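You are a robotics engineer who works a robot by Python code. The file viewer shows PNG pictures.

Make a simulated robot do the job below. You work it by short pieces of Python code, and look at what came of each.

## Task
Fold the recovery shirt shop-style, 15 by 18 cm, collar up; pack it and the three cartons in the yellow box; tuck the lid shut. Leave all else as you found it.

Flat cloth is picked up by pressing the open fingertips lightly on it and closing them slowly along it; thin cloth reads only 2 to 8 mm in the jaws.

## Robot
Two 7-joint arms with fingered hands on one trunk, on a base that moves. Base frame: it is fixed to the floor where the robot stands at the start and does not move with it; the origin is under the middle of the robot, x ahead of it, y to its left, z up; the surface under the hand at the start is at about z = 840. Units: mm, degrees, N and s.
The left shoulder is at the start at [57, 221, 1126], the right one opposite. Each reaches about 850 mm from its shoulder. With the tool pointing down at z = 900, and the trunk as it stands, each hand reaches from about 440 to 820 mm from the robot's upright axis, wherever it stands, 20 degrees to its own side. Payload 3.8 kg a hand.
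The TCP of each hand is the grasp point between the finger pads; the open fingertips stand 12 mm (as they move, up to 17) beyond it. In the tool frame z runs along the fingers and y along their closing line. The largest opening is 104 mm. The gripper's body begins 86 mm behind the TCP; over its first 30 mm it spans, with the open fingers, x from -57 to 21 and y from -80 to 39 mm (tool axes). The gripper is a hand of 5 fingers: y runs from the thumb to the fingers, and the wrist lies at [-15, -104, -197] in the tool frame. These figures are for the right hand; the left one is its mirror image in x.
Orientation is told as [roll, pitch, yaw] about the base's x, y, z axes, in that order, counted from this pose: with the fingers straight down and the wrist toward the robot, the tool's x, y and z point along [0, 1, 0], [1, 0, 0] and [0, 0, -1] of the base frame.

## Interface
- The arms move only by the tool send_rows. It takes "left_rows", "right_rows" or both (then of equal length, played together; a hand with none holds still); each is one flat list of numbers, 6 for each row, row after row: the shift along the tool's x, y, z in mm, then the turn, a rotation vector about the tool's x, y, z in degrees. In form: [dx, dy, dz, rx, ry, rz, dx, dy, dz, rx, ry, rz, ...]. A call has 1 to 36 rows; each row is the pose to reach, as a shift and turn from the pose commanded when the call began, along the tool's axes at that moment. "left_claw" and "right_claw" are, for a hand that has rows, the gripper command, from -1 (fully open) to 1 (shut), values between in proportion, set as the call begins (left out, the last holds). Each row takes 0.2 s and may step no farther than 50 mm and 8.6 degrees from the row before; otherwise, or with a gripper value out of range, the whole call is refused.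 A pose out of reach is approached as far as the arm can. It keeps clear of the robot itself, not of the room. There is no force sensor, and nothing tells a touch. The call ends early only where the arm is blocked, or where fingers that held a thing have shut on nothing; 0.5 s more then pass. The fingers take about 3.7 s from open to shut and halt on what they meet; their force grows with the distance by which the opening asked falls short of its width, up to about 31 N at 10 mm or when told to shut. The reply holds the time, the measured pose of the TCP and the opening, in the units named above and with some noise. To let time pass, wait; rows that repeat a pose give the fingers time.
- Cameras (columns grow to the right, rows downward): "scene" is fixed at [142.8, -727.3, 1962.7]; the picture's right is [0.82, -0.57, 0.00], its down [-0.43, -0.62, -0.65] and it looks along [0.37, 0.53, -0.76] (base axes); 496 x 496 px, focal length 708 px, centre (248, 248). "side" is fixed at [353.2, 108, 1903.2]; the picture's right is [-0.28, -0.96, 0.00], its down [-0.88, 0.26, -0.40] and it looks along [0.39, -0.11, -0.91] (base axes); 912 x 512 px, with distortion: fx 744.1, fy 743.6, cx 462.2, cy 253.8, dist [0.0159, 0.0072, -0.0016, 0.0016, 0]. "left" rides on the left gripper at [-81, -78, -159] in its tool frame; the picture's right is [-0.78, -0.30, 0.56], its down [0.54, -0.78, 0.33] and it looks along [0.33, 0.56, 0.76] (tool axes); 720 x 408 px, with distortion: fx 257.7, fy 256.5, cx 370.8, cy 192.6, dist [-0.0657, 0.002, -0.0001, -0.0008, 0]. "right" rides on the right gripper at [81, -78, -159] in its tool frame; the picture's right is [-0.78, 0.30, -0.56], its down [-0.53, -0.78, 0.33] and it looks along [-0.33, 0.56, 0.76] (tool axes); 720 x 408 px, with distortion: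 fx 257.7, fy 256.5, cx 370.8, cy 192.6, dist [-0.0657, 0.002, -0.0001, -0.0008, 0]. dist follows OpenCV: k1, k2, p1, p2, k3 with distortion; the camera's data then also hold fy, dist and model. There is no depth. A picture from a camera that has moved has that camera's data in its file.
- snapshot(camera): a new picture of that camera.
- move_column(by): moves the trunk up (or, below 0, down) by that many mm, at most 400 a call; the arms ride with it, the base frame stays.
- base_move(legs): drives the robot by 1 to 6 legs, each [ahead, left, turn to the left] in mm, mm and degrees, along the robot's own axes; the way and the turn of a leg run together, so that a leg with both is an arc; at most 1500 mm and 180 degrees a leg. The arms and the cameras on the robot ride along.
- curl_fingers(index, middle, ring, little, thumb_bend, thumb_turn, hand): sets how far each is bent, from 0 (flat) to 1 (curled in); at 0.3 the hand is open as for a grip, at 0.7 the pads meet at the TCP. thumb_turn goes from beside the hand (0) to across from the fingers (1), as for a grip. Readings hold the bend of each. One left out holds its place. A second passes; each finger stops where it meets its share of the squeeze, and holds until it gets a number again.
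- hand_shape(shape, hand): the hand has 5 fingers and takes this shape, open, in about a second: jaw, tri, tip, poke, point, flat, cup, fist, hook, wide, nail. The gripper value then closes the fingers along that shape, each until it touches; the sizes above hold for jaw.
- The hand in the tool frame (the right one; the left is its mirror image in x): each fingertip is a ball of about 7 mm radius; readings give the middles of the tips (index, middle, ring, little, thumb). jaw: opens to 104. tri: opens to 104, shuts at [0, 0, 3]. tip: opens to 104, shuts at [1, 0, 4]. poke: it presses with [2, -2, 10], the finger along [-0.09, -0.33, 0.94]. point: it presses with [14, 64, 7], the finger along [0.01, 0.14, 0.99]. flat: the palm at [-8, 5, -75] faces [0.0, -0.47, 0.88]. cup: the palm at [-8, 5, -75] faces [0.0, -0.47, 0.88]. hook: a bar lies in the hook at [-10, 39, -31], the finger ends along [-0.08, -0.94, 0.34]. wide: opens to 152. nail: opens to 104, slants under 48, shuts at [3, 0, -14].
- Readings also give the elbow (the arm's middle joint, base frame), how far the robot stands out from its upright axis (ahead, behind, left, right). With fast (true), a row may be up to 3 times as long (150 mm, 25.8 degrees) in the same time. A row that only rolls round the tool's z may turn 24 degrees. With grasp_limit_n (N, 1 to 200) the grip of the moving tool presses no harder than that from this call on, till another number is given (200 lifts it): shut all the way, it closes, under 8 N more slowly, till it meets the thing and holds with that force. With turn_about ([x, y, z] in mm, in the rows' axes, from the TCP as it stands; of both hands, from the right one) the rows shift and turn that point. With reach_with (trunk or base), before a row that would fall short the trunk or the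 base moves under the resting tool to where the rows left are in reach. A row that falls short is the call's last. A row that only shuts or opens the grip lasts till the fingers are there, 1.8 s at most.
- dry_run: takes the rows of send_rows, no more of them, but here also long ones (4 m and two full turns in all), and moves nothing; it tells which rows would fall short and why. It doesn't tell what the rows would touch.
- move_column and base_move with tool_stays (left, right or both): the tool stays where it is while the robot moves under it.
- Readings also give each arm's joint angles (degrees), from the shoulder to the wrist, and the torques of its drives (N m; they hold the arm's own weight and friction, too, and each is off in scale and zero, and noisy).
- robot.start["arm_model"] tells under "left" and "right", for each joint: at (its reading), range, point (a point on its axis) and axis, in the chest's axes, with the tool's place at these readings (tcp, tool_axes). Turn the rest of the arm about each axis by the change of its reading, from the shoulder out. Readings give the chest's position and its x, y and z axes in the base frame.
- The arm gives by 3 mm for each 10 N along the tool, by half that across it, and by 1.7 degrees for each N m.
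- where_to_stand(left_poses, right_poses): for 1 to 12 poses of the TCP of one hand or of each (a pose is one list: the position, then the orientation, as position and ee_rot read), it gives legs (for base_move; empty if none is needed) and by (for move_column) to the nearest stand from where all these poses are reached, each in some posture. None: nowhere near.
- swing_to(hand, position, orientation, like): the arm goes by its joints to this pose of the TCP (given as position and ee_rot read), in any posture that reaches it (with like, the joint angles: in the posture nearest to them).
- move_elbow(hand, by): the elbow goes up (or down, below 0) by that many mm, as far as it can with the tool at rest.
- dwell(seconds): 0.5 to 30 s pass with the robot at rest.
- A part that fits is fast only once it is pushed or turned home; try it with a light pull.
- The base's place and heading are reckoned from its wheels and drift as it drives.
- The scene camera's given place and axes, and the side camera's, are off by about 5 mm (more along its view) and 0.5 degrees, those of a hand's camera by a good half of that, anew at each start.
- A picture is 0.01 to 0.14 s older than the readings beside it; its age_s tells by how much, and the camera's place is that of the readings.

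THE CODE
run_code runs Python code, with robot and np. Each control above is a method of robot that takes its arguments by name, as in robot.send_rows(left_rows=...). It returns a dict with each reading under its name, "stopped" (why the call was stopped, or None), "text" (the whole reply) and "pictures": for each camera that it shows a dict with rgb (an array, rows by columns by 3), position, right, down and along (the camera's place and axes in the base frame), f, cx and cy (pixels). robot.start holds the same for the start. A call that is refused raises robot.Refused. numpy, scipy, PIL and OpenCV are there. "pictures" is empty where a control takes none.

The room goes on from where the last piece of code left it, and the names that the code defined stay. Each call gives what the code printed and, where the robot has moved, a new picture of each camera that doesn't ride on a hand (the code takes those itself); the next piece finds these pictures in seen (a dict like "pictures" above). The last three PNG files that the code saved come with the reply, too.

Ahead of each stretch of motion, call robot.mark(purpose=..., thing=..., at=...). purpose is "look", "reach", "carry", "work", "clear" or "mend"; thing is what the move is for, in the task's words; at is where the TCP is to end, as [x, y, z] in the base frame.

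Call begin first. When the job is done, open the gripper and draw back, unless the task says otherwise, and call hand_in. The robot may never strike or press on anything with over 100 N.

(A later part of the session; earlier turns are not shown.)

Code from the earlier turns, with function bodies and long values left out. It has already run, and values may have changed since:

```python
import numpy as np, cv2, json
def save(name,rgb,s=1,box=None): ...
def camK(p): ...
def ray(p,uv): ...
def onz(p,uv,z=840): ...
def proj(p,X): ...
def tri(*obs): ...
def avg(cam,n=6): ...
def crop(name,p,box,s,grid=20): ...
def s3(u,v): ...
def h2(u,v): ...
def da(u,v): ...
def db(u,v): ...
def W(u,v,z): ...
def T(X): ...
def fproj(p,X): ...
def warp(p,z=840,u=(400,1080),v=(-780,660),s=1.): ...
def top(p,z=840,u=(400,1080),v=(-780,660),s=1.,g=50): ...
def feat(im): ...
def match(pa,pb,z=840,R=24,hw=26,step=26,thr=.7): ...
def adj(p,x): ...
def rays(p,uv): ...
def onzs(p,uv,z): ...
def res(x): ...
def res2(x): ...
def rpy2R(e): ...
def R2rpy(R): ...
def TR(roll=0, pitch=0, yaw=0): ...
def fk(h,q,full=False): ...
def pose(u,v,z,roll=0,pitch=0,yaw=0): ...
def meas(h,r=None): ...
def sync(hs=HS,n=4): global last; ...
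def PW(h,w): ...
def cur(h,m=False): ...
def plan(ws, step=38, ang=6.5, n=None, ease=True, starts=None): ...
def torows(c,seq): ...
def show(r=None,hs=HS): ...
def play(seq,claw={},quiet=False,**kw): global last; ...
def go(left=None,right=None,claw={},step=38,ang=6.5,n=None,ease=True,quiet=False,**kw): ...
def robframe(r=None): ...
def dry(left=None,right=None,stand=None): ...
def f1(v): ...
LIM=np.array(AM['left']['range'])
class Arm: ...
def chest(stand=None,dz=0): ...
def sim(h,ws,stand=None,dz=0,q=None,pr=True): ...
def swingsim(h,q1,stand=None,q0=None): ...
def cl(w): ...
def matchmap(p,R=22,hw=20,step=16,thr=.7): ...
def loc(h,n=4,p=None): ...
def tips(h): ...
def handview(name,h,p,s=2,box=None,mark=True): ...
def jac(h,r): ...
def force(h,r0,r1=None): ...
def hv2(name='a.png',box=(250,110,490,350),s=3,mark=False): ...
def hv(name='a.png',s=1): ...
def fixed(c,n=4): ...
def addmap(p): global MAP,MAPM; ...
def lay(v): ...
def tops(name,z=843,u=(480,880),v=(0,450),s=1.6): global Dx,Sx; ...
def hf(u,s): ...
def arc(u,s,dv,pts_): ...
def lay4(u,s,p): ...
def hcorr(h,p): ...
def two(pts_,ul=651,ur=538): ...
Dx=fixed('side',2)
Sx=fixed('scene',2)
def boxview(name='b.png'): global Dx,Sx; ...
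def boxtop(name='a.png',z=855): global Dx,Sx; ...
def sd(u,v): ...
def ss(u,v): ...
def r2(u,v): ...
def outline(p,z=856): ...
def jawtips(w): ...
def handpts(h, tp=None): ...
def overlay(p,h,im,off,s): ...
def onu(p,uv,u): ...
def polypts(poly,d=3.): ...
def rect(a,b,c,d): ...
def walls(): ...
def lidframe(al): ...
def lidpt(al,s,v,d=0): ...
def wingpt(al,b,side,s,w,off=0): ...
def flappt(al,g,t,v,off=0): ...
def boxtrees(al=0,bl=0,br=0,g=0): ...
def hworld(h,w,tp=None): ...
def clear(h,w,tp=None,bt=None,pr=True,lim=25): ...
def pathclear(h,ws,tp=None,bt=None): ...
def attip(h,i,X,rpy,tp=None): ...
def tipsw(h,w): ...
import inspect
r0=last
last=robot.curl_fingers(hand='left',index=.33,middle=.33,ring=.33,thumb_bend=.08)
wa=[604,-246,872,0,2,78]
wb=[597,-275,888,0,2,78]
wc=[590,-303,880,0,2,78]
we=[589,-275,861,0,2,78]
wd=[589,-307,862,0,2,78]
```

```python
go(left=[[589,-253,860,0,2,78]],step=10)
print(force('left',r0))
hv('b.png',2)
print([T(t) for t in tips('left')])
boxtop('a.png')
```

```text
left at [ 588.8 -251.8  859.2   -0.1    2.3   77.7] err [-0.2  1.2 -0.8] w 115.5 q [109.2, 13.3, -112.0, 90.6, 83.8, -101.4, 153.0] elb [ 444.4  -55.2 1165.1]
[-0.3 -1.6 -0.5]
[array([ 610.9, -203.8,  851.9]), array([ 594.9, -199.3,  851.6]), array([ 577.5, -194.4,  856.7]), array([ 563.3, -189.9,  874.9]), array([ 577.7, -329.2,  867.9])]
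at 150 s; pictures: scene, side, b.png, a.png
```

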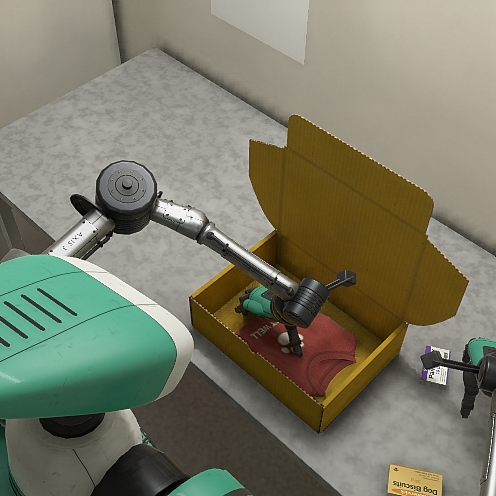

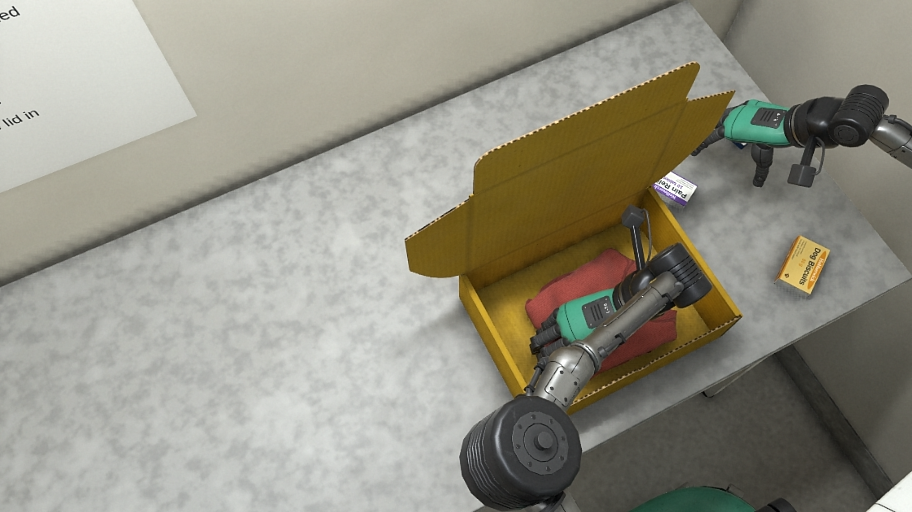

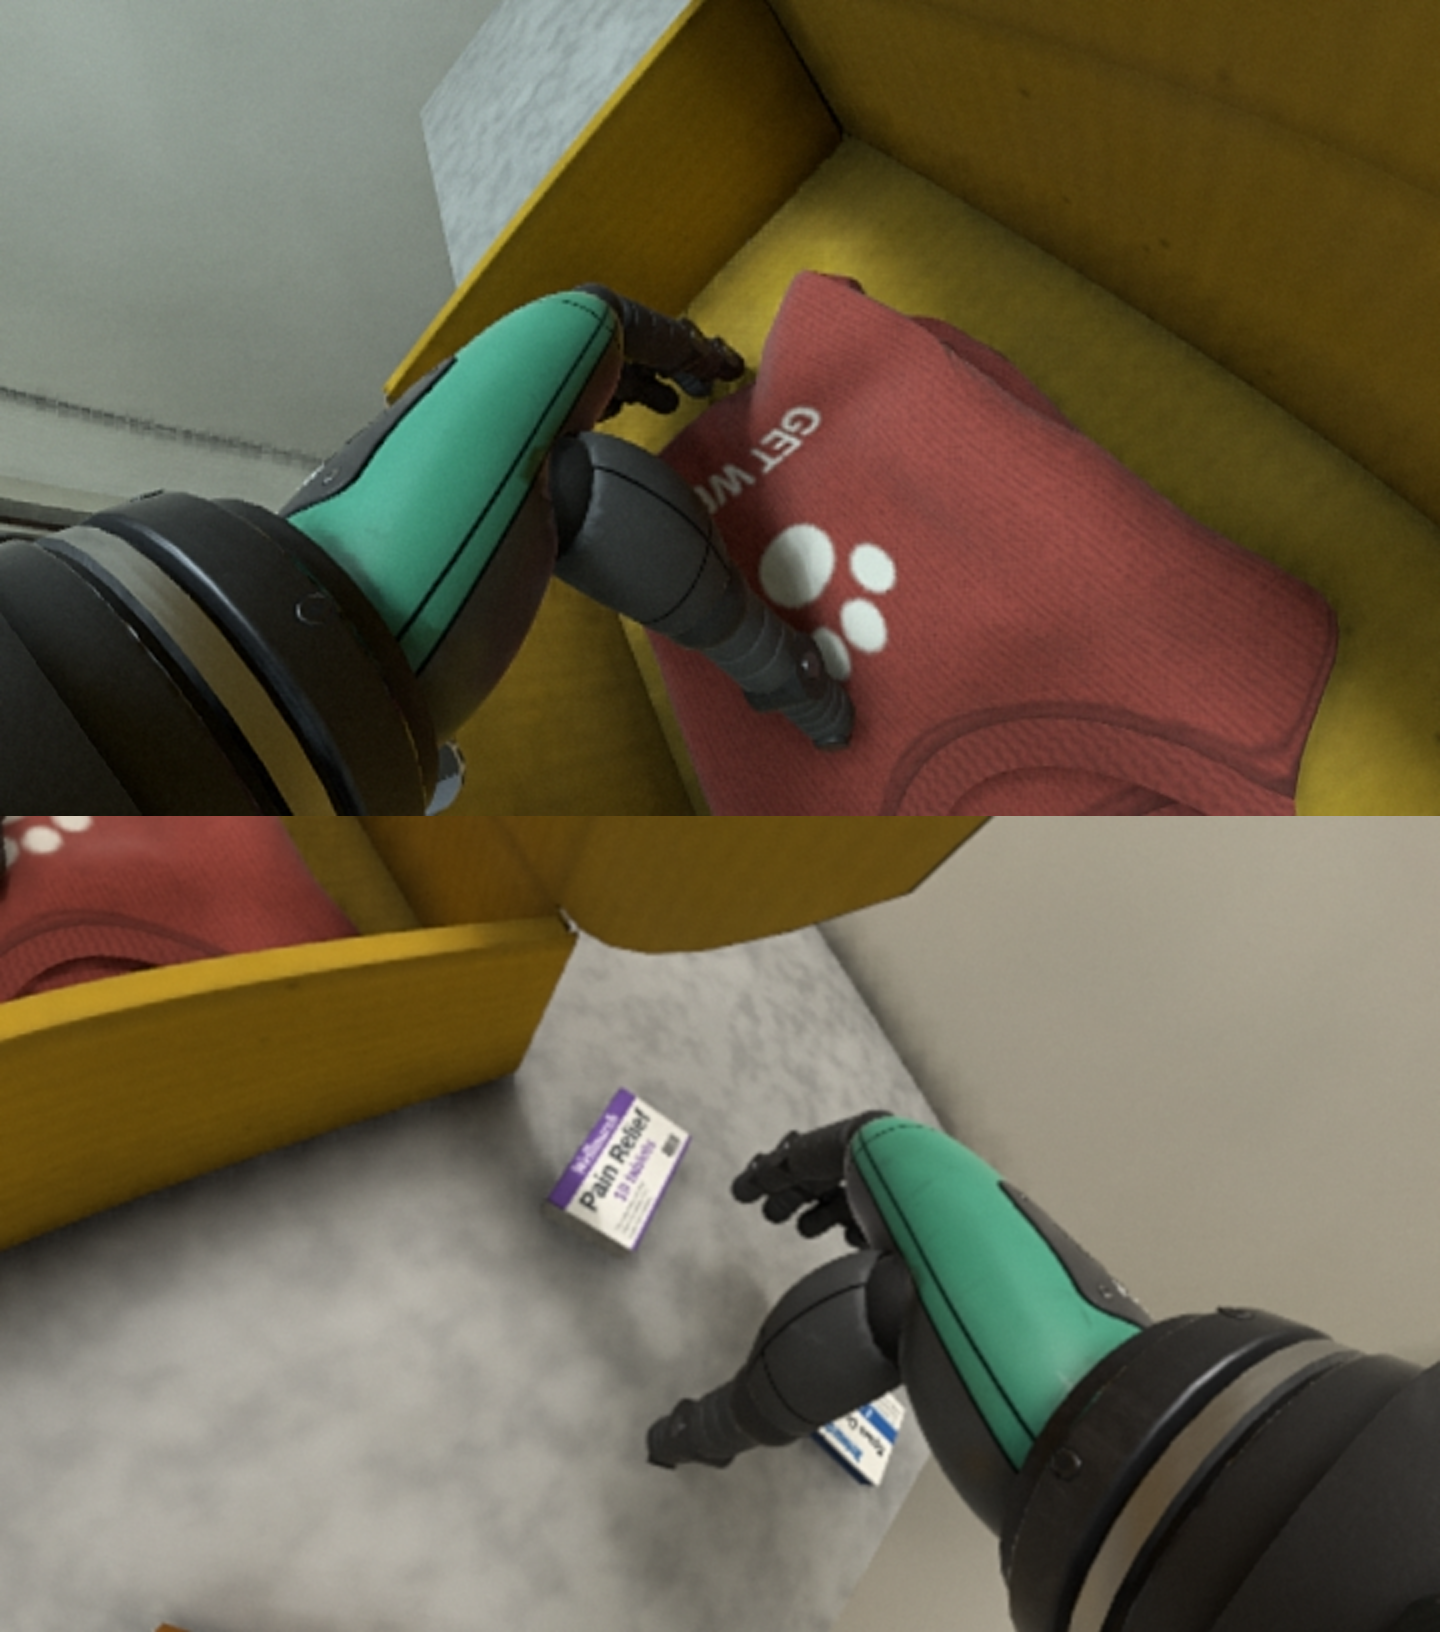

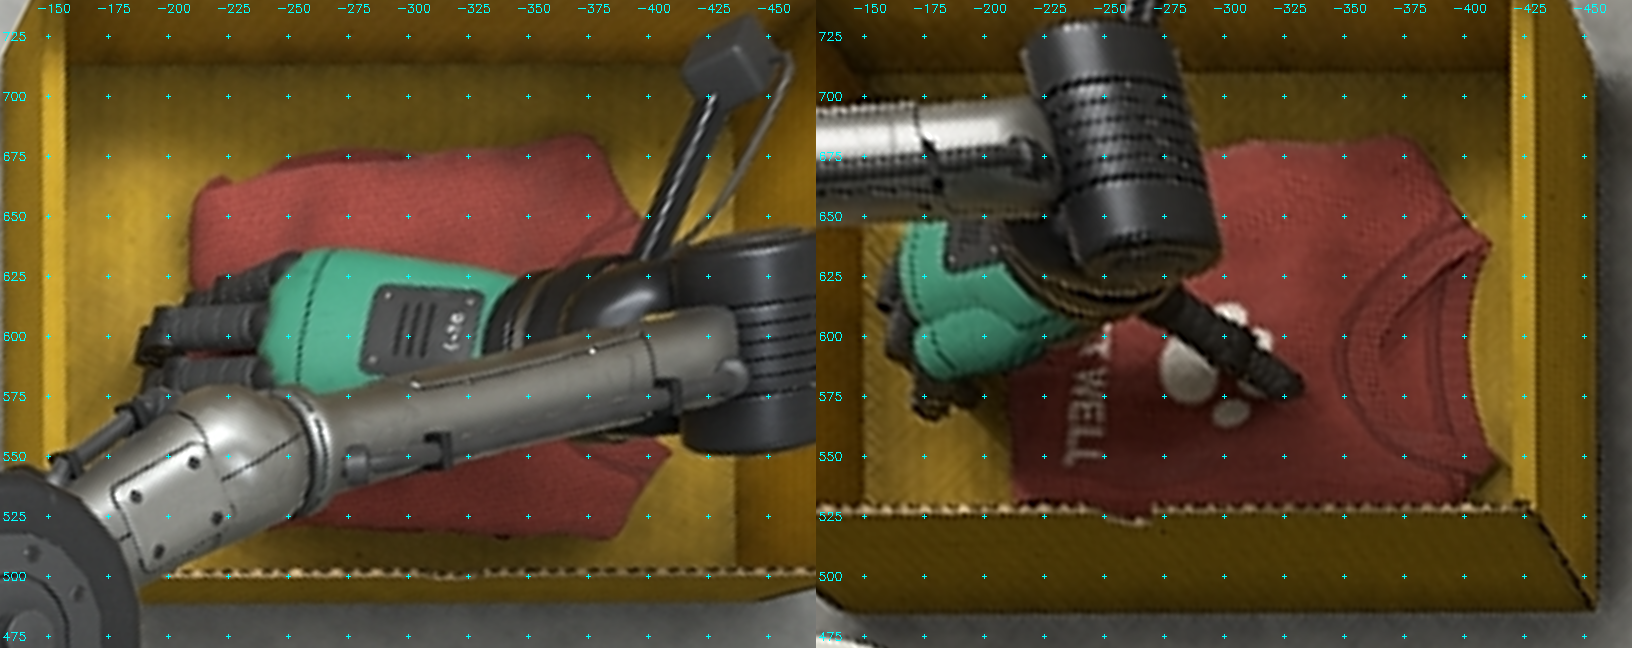

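```python
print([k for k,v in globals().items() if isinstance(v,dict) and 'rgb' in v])
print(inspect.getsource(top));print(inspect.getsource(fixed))
p=dict(Dx);p['rgb']=robot.start['pictures']['side']['rgb']
save('a.png',top(p,843,(430,1000),(-130,600),1.6,50))
```

```text
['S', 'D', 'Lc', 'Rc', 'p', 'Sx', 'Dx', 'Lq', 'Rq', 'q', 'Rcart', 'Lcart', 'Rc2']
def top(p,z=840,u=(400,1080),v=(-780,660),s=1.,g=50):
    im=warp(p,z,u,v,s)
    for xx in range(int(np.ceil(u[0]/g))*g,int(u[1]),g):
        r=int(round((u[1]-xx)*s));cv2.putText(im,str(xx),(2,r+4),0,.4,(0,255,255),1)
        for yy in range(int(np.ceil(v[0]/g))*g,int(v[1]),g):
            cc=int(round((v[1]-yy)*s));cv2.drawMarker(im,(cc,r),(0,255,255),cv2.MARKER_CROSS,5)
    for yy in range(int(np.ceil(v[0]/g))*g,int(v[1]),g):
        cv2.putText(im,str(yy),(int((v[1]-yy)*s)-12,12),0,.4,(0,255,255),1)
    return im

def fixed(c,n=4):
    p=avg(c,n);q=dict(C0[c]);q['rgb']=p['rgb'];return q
at 150 s; pictures: a.png
```

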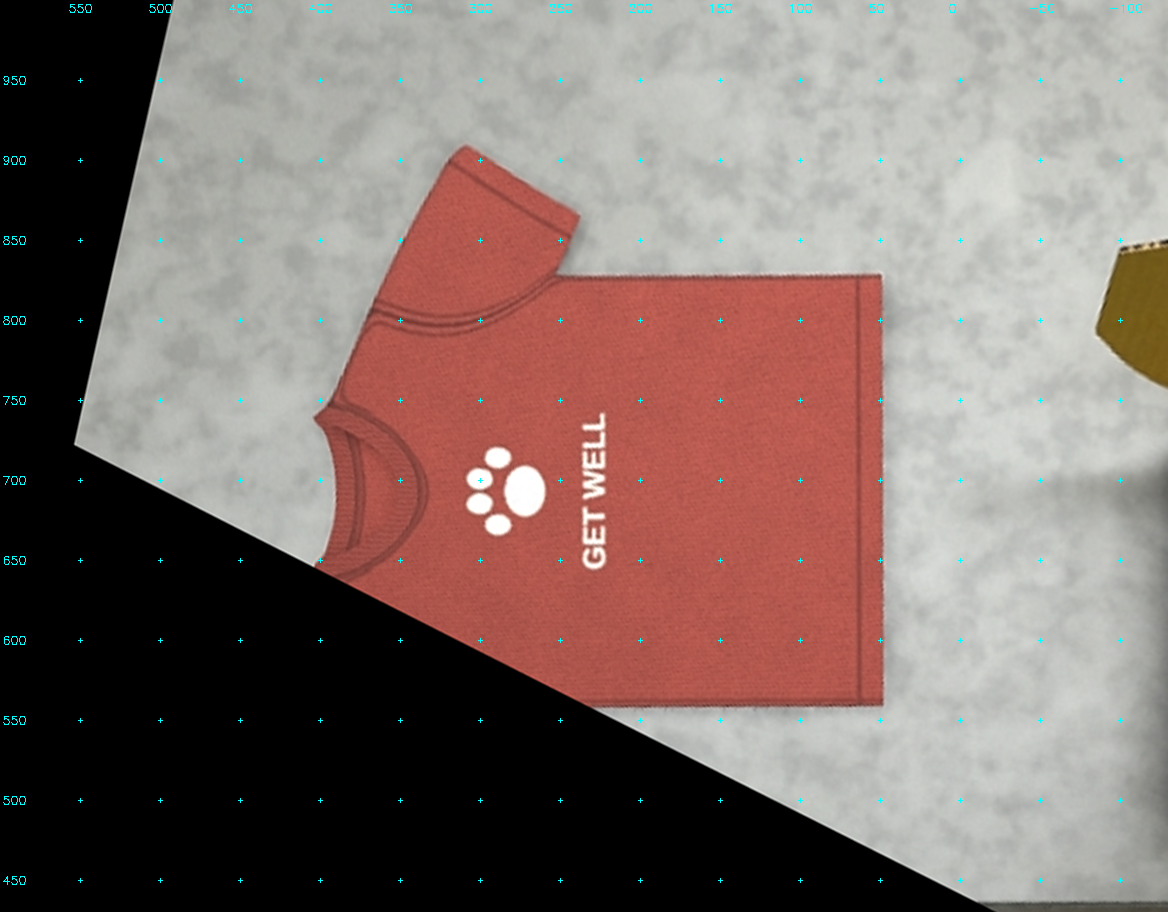

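```python
robot.mark(purpose='reach',thing='recovery shirt',at=list(map(float,W(597,-238,862))))
ws=[[591,-248,872,0,2,80],[595,-240,880,0,2,84],[597,-237,874,0,2,85]]
sim('left',ws)
go(left=ws,claw={'left':cl(70)},n=8)
hv('b.png',2)
print([T(t) for t in tips('left')])
boxtop('a.png')
```

```text
[ 591 -248  872    0    2   80] e0 m15(j6) [ 113   12 -115   90   88 -100  154] elb [ 442  -60 1183] wr [ 564 -345 1072]
[ 595 -240  880    0    2   84] e0 m14(j6) [ 115   12 -116   88   92 -101  155] elb [ 440  -59 1191] wr [ 575 -339 1080]
[ 597 -237  874    0    2   85] e0 m14(j6) [ 113   13 -116   88   91 -101  155] elb [ 441  -58 1185] wr [ 578 -336 1074]
left at [ 596.9 -235.9  873.7   -0.1    2.3   84.8] err [-0.1  1.1 -0.3] w 66.9 q [112.6, 13.5, -114.5, 88.1, 89.8, -101.2, 155.4] elb [ 441.6  -53.7 1181. ]
[array([ 611.7, -198.3,  867.3]), array([ 594.4, -196.2,  866.8]), array([ 578.3, -194.6,  871.1]), array([ 561.9, -190.8,  883.7]), array([ 597.3, -280.7,  871. ])]
at 152 s; pictures: scene, side, b.png, a.png
```

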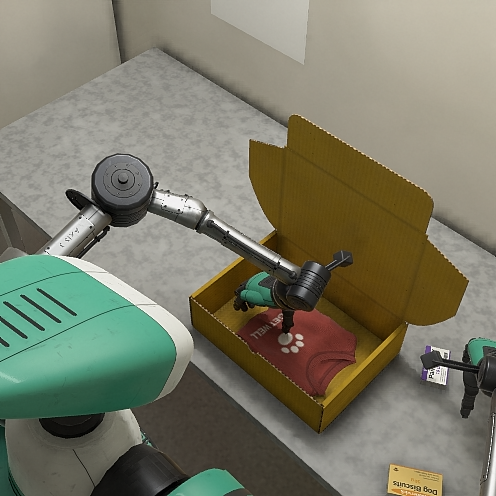

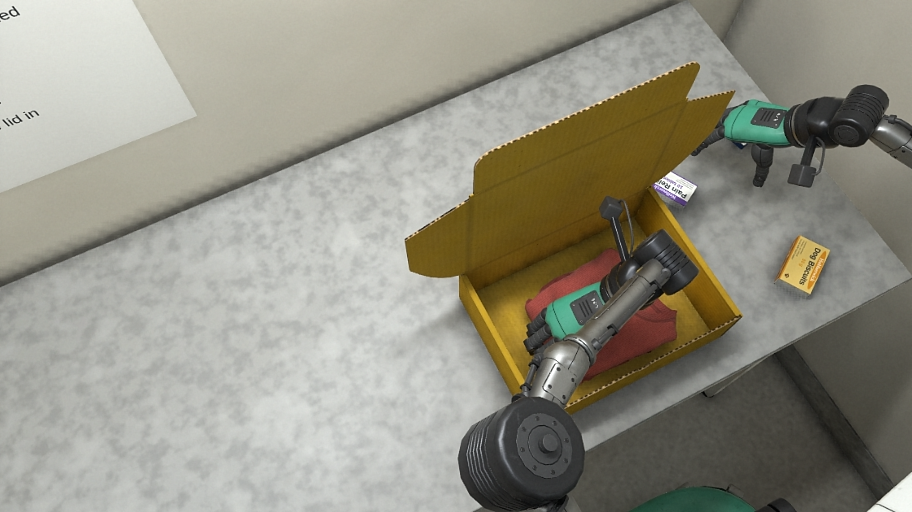

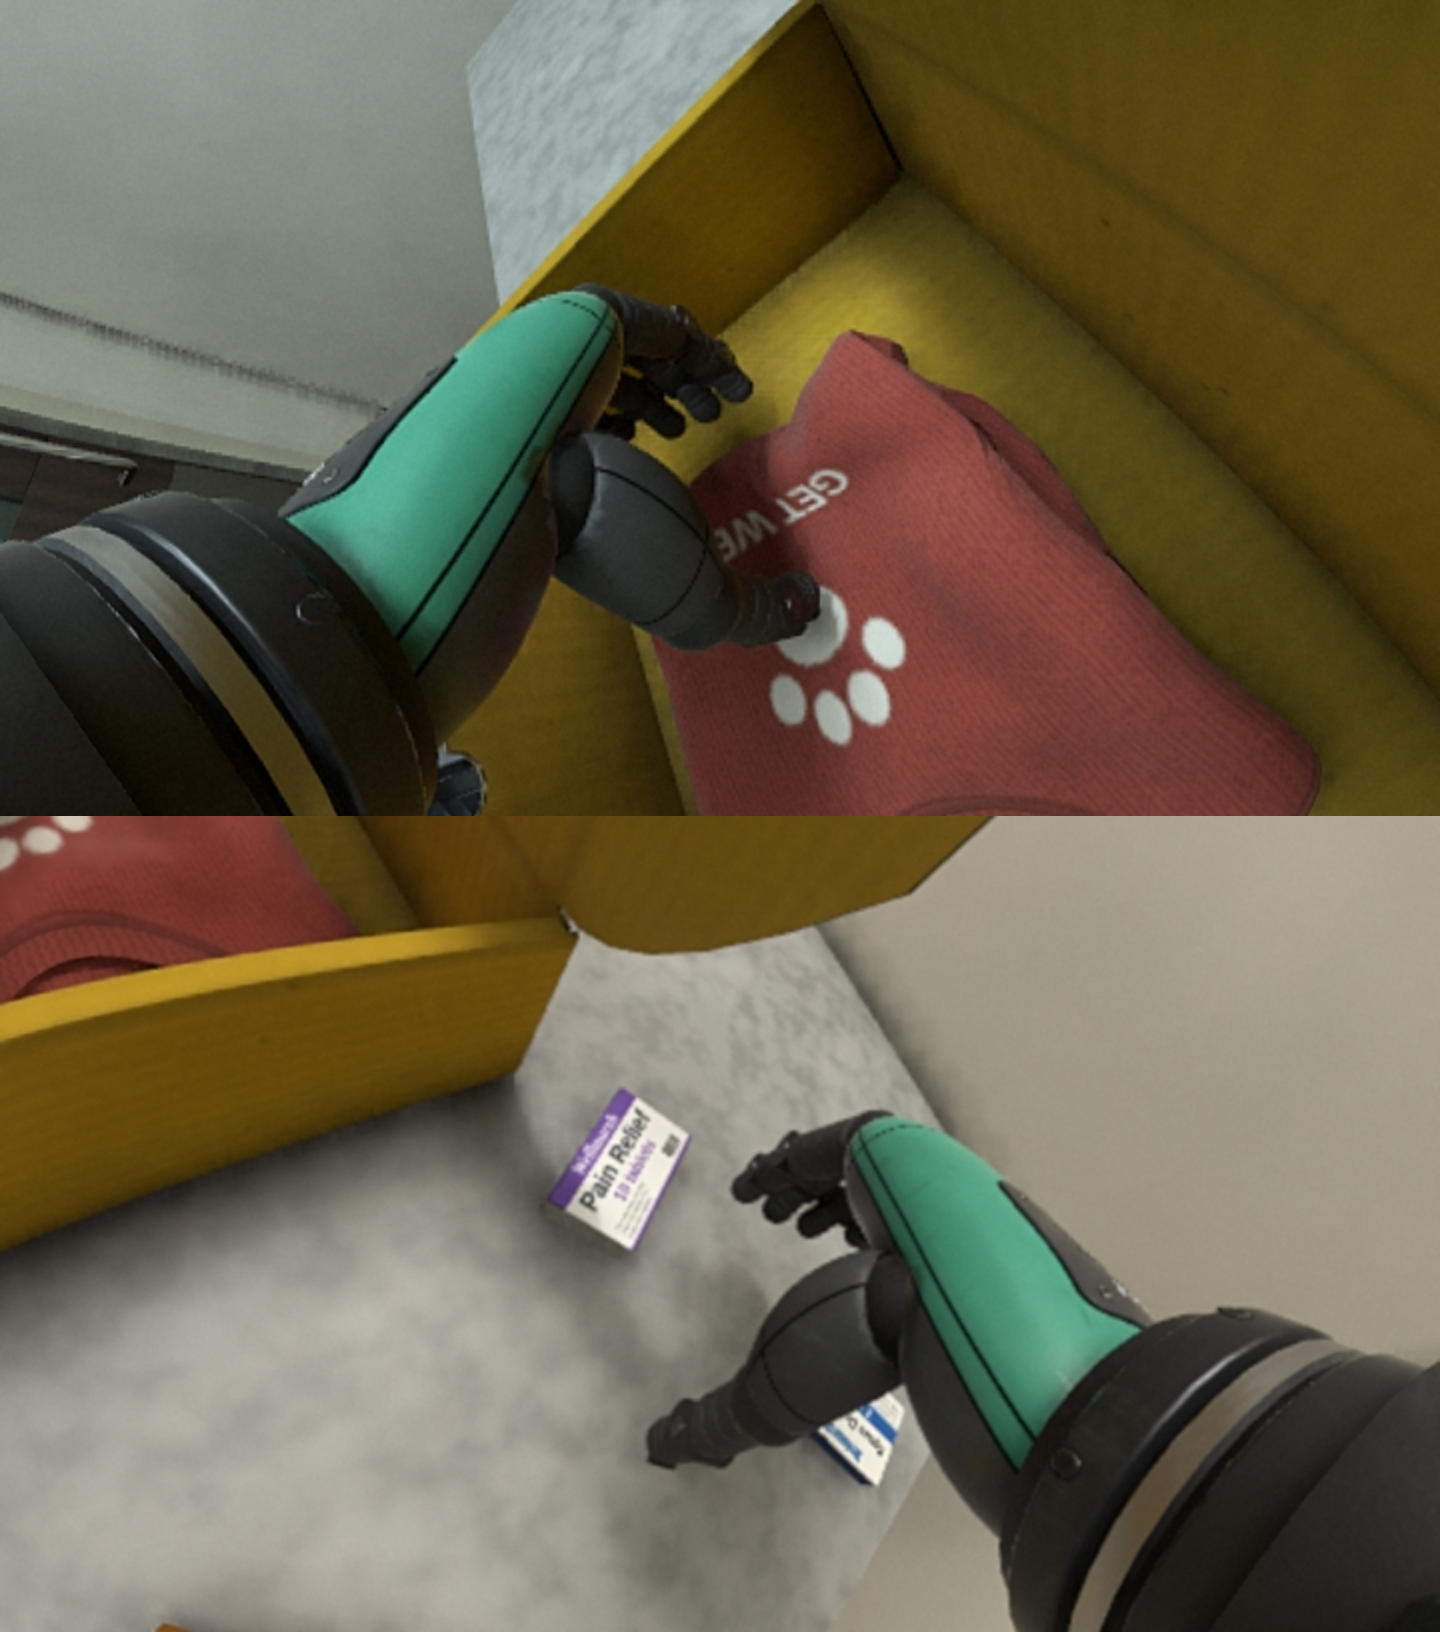

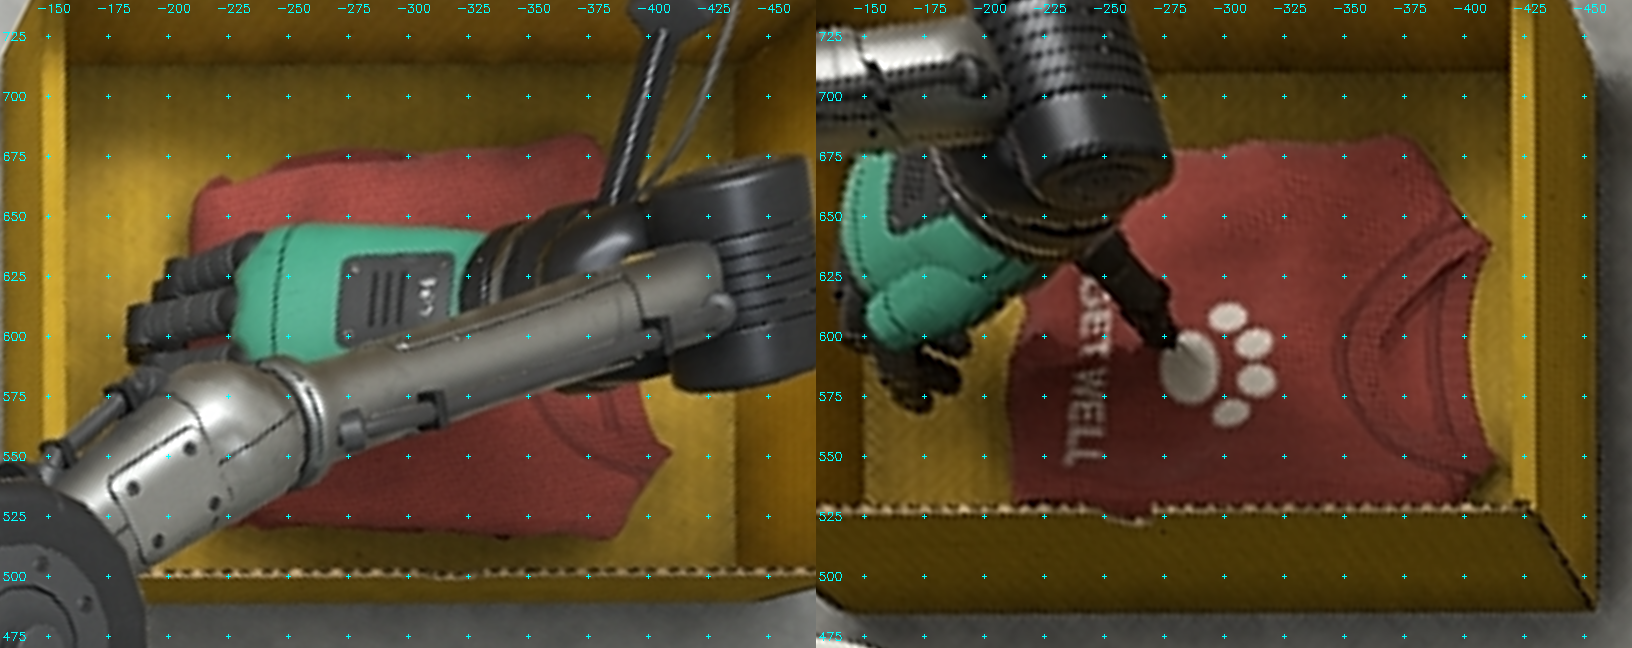

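```python
r0=last
wp=[597,-238,859,0,2,85]
go(left=[wp],n=3)
print(force('left',r0))
go(left=[wp],claw={'left':1},n=1,grasp_limit_n=12)
print(last['left_opening'] if 'left_opening' in last else [k for k in last])
hv('b.png',2)
print([T(t) for t in tips('left')])
boxtop('a.png')
```

```text
left at [ 596.9 -236.9  859.    -0.1    2.3   84.8] err [-0.1  1.1  0. ] w 66.9 q [111.0, 12.9, -115.1, 87.4, 88.7, -100.2, 155.9] elb [ 443.   -56.7 1172.8]
[-0.1 -1.1  1.7]
left at [ 596.9 -236.8  859.2   -0.1    2.3   84.8] err [-0.1  1.2  0.2] w 0.0 q [111.0, 13.0, -115.1, 87.4, 88.7, -100.2, 155.8] elb [ 443.   -56.7 1172.8]
['stopped', 'text', 'clock', 'left_position', 'left_ee_rot', 'left_grip_width', 'left_shape', 'left_bend', 'left_fingertips', 'left_joint angles', 'left_joint torques', 'left_elbow', 'right_position', 'right_ee_rot', 'right_grip_width', 'right_shape', 'right_bend', 'right_fingertips', 'right_joint angles', 'right_joint torques', 'right_elbow', "left joints allow a turn about the tool's z of", 'trunk travel left (down, up)', 'robot x, y, heading', 'stands out', 'chest position', 'chest axes', 'pictures']
[array([ 610.1, -237.7,  854.1]), array([ 591.3, -236.4,  852.5]), array([ 573.5, -237.4,  858.3]), array([ 559. , -234.1,  869.6]), array([ 601.6, -251. ,  854.2])]
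at 156 s; pictures: scene, side, b.png, a.png
```

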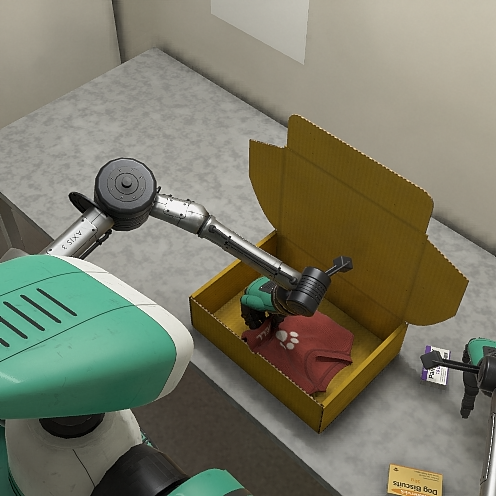

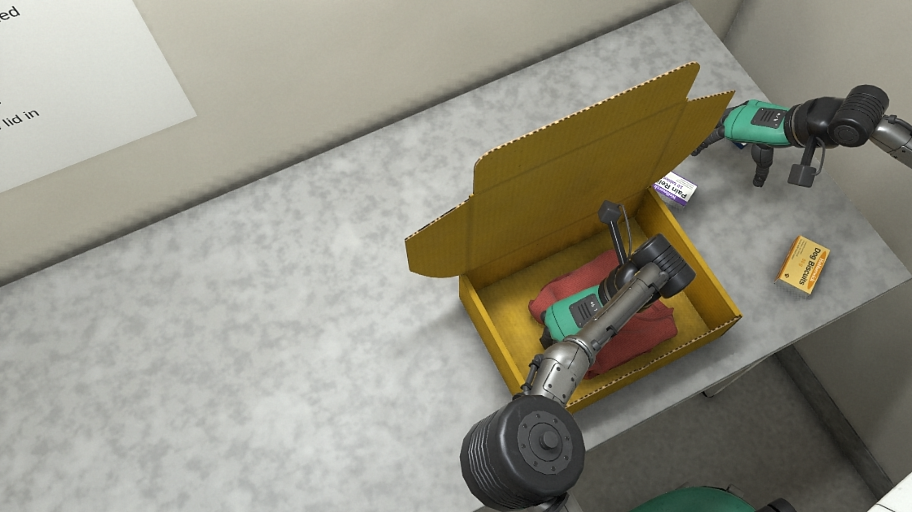

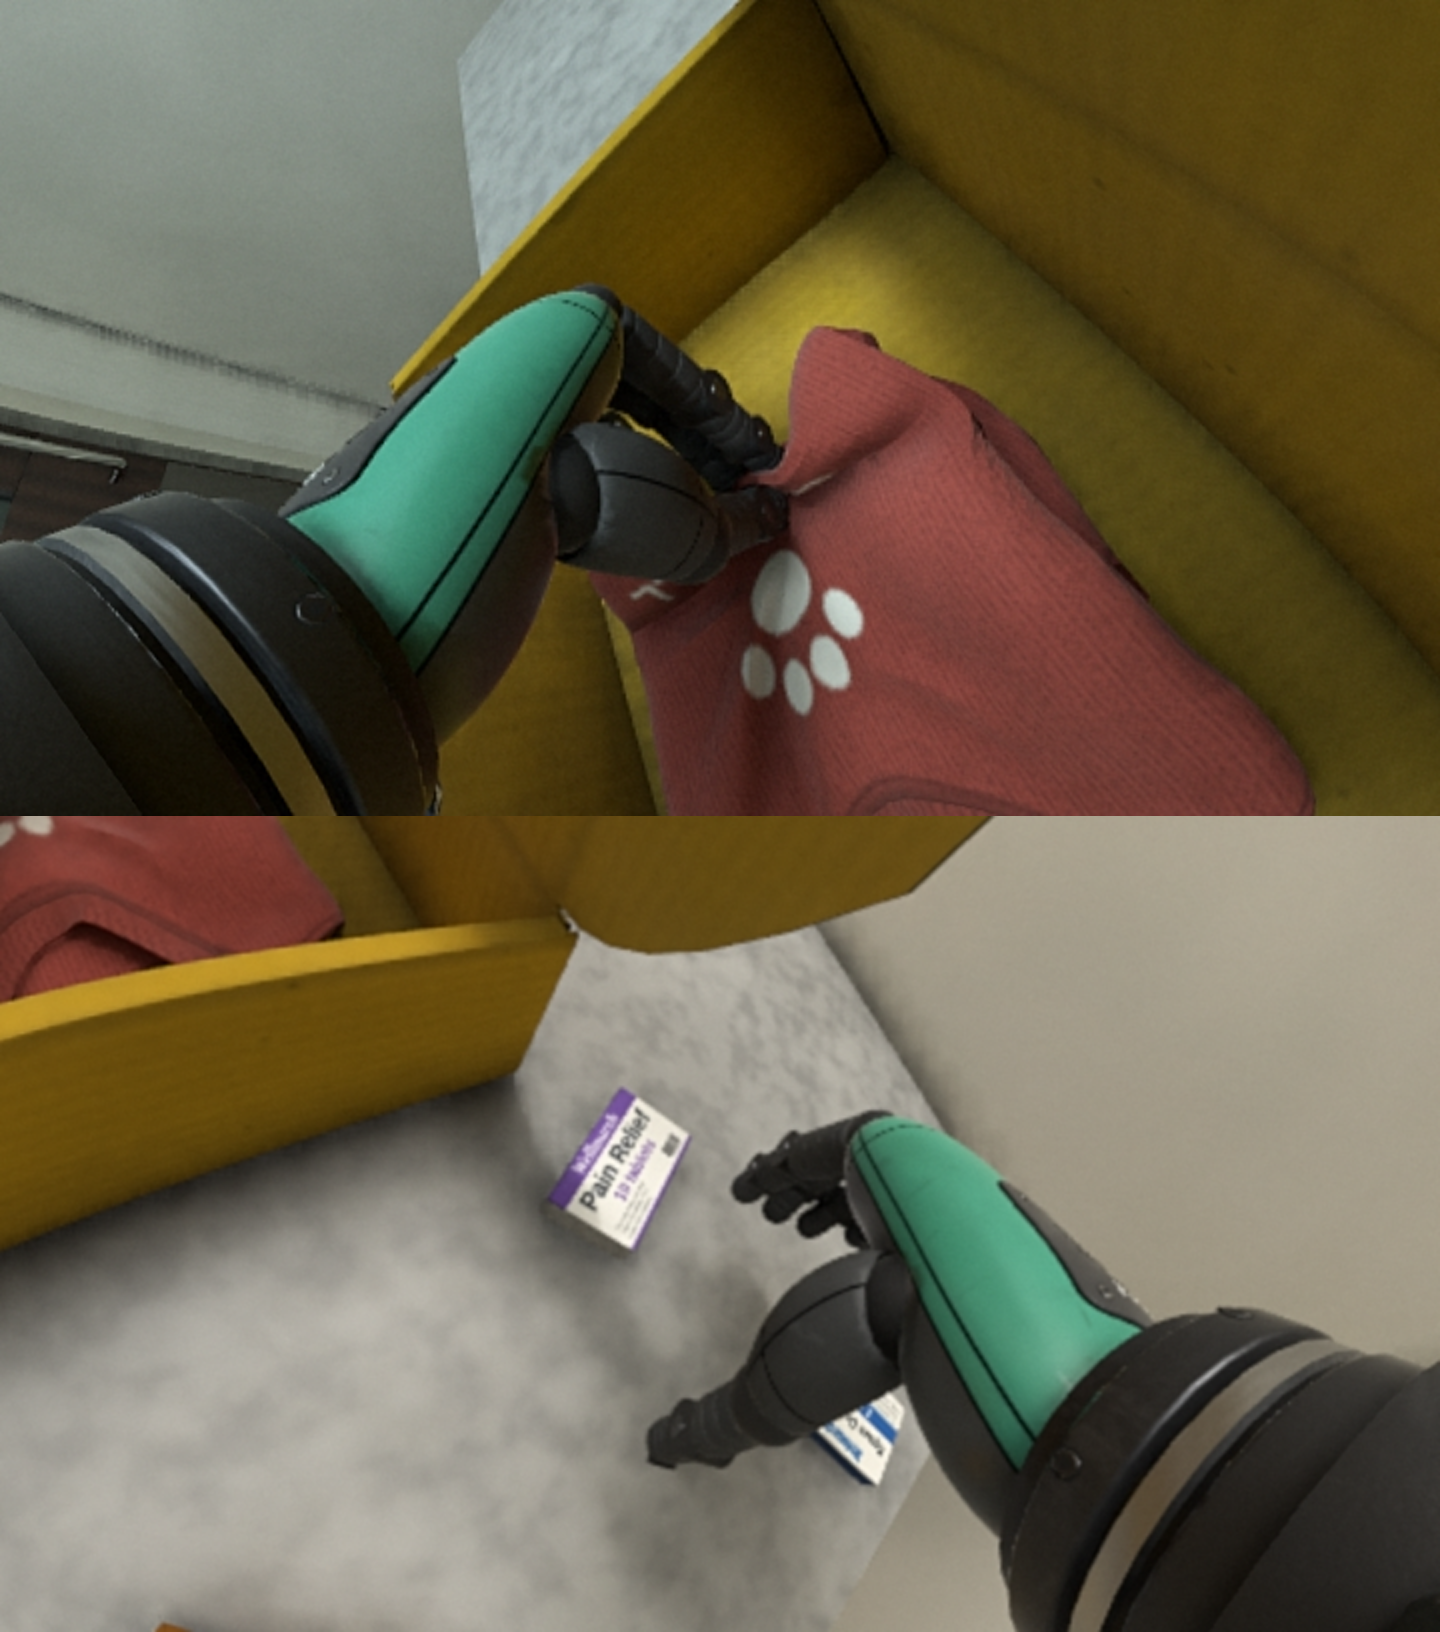

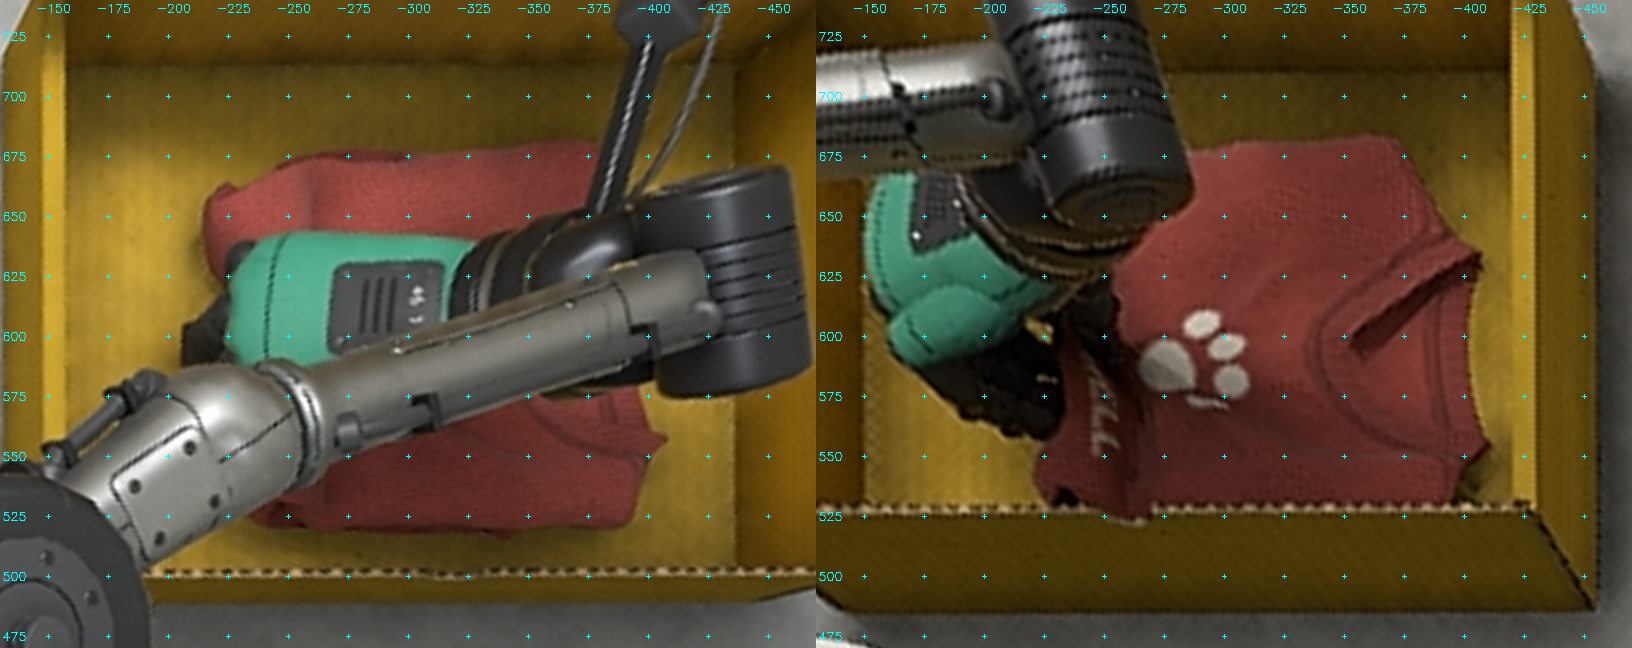

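```python
robot.mark(purpose='work',thing='recovery shirt',at=list(map(float,W(597,-205,864))))
go(left=[[597,-216,865,0,2,85]],step=10)
hv('b.png',2)
boxtop('a.png')
```

```text
left at [ 596.8 -214.8  864.7   -0.1    2.3   84.8] err [-0.2  1.2 -0.3] w 0.0 q [112.2, 17.1, -115.4, 90.8, 87.8, -100.2, 155.1] elb [ 438.6  -35.9 1178. ]
at 158 s; pictures: scene, side, b.png, a.png
```

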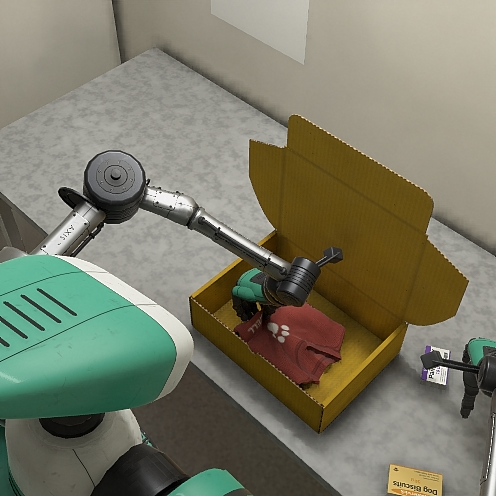

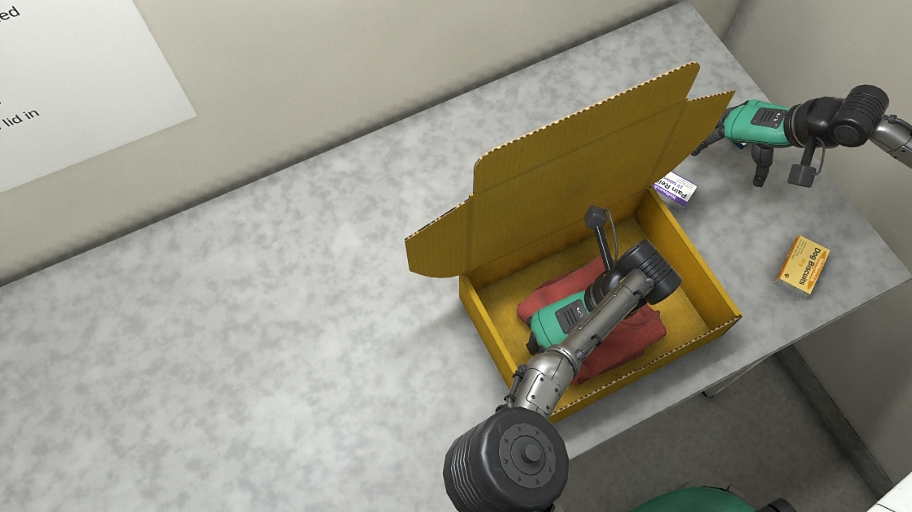

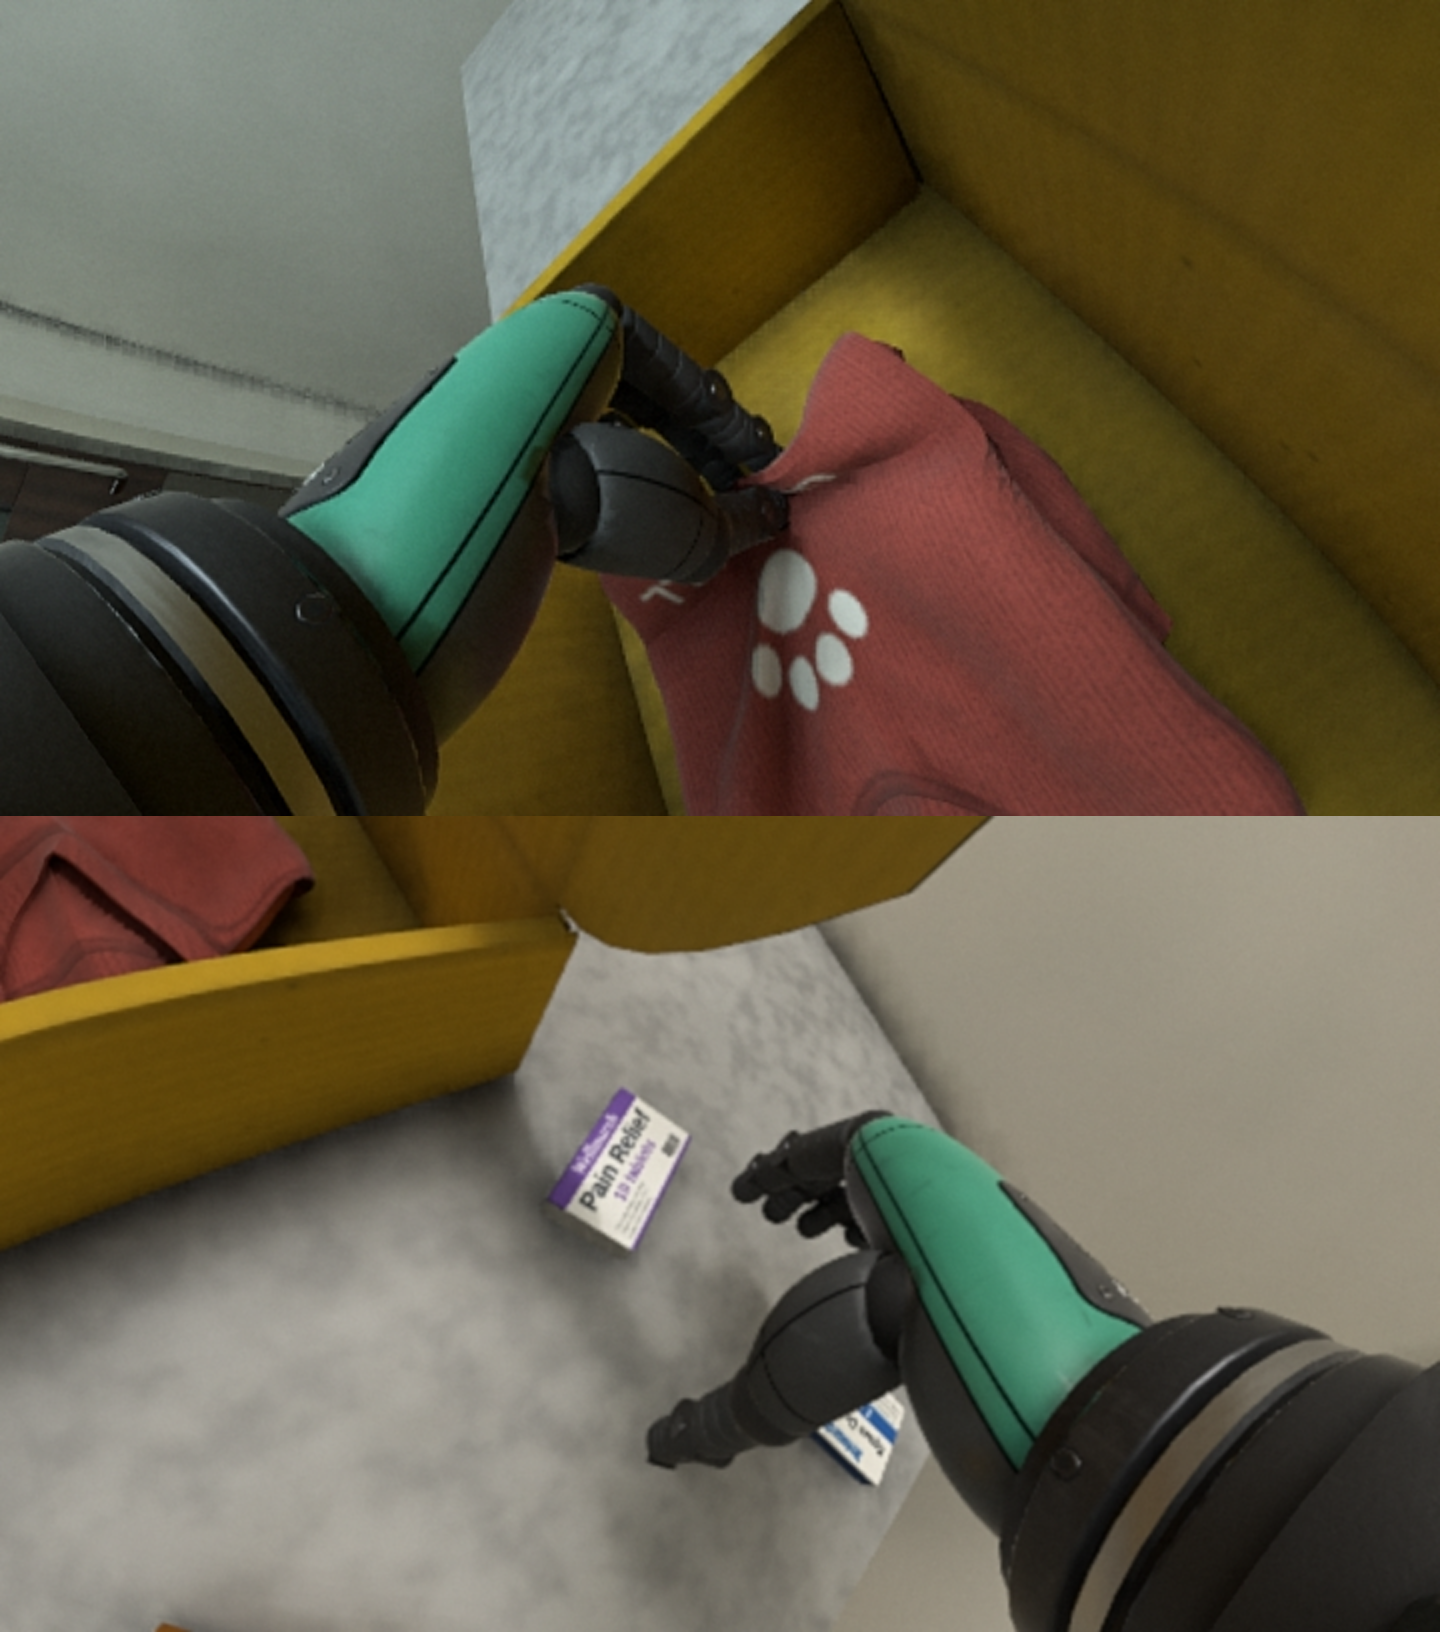

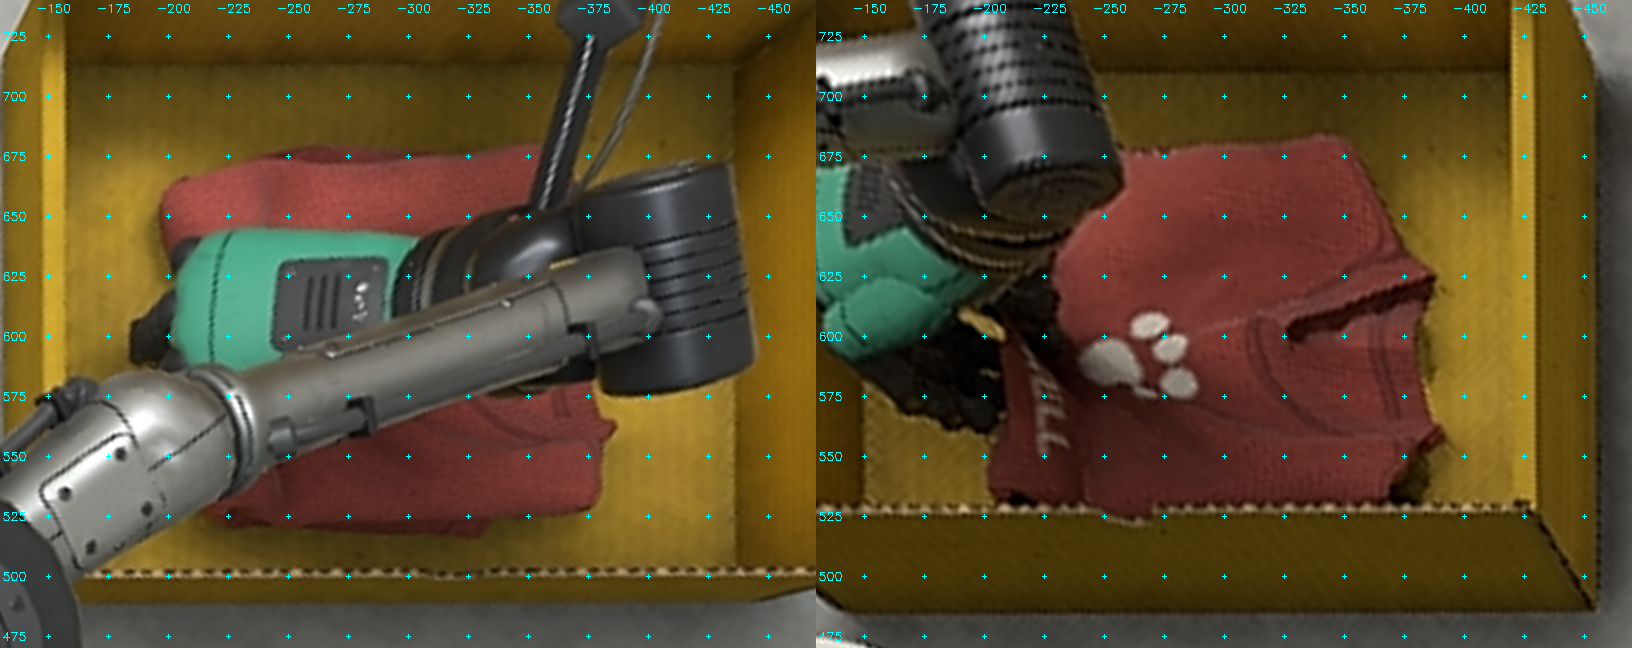

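```python
clear('left',[597,-201,866,0,2,85]);clear('left',[597,-203,880,0,2,85],jawtips(40)*[-1,1,1] if False else None)
go(left=[[597,-201,866,0,2,85]],step=10)
boxtop('a.png')
hv('b.png',2)
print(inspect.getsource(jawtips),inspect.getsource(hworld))
```

```text
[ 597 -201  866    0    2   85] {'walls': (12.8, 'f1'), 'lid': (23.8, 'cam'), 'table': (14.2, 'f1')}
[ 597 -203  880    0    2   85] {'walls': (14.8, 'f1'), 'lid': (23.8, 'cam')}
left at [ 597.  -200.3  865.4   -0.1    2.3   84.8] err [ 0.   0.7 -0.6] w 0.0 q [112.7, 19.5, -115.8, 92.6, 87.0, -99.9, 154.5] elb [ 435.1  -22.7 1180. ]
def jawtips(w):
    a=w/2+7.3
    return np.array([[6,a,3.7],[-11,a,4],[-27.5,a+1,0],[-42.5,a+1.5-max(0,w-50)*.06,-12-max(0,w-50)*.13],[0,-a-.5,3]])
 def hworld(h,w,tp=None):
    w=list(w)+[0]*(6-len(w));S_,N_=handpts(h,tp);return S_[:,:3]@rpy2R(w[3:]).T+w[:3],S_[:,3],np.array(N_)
at 159 s; pictures: scene, side, a.png, b.png
```

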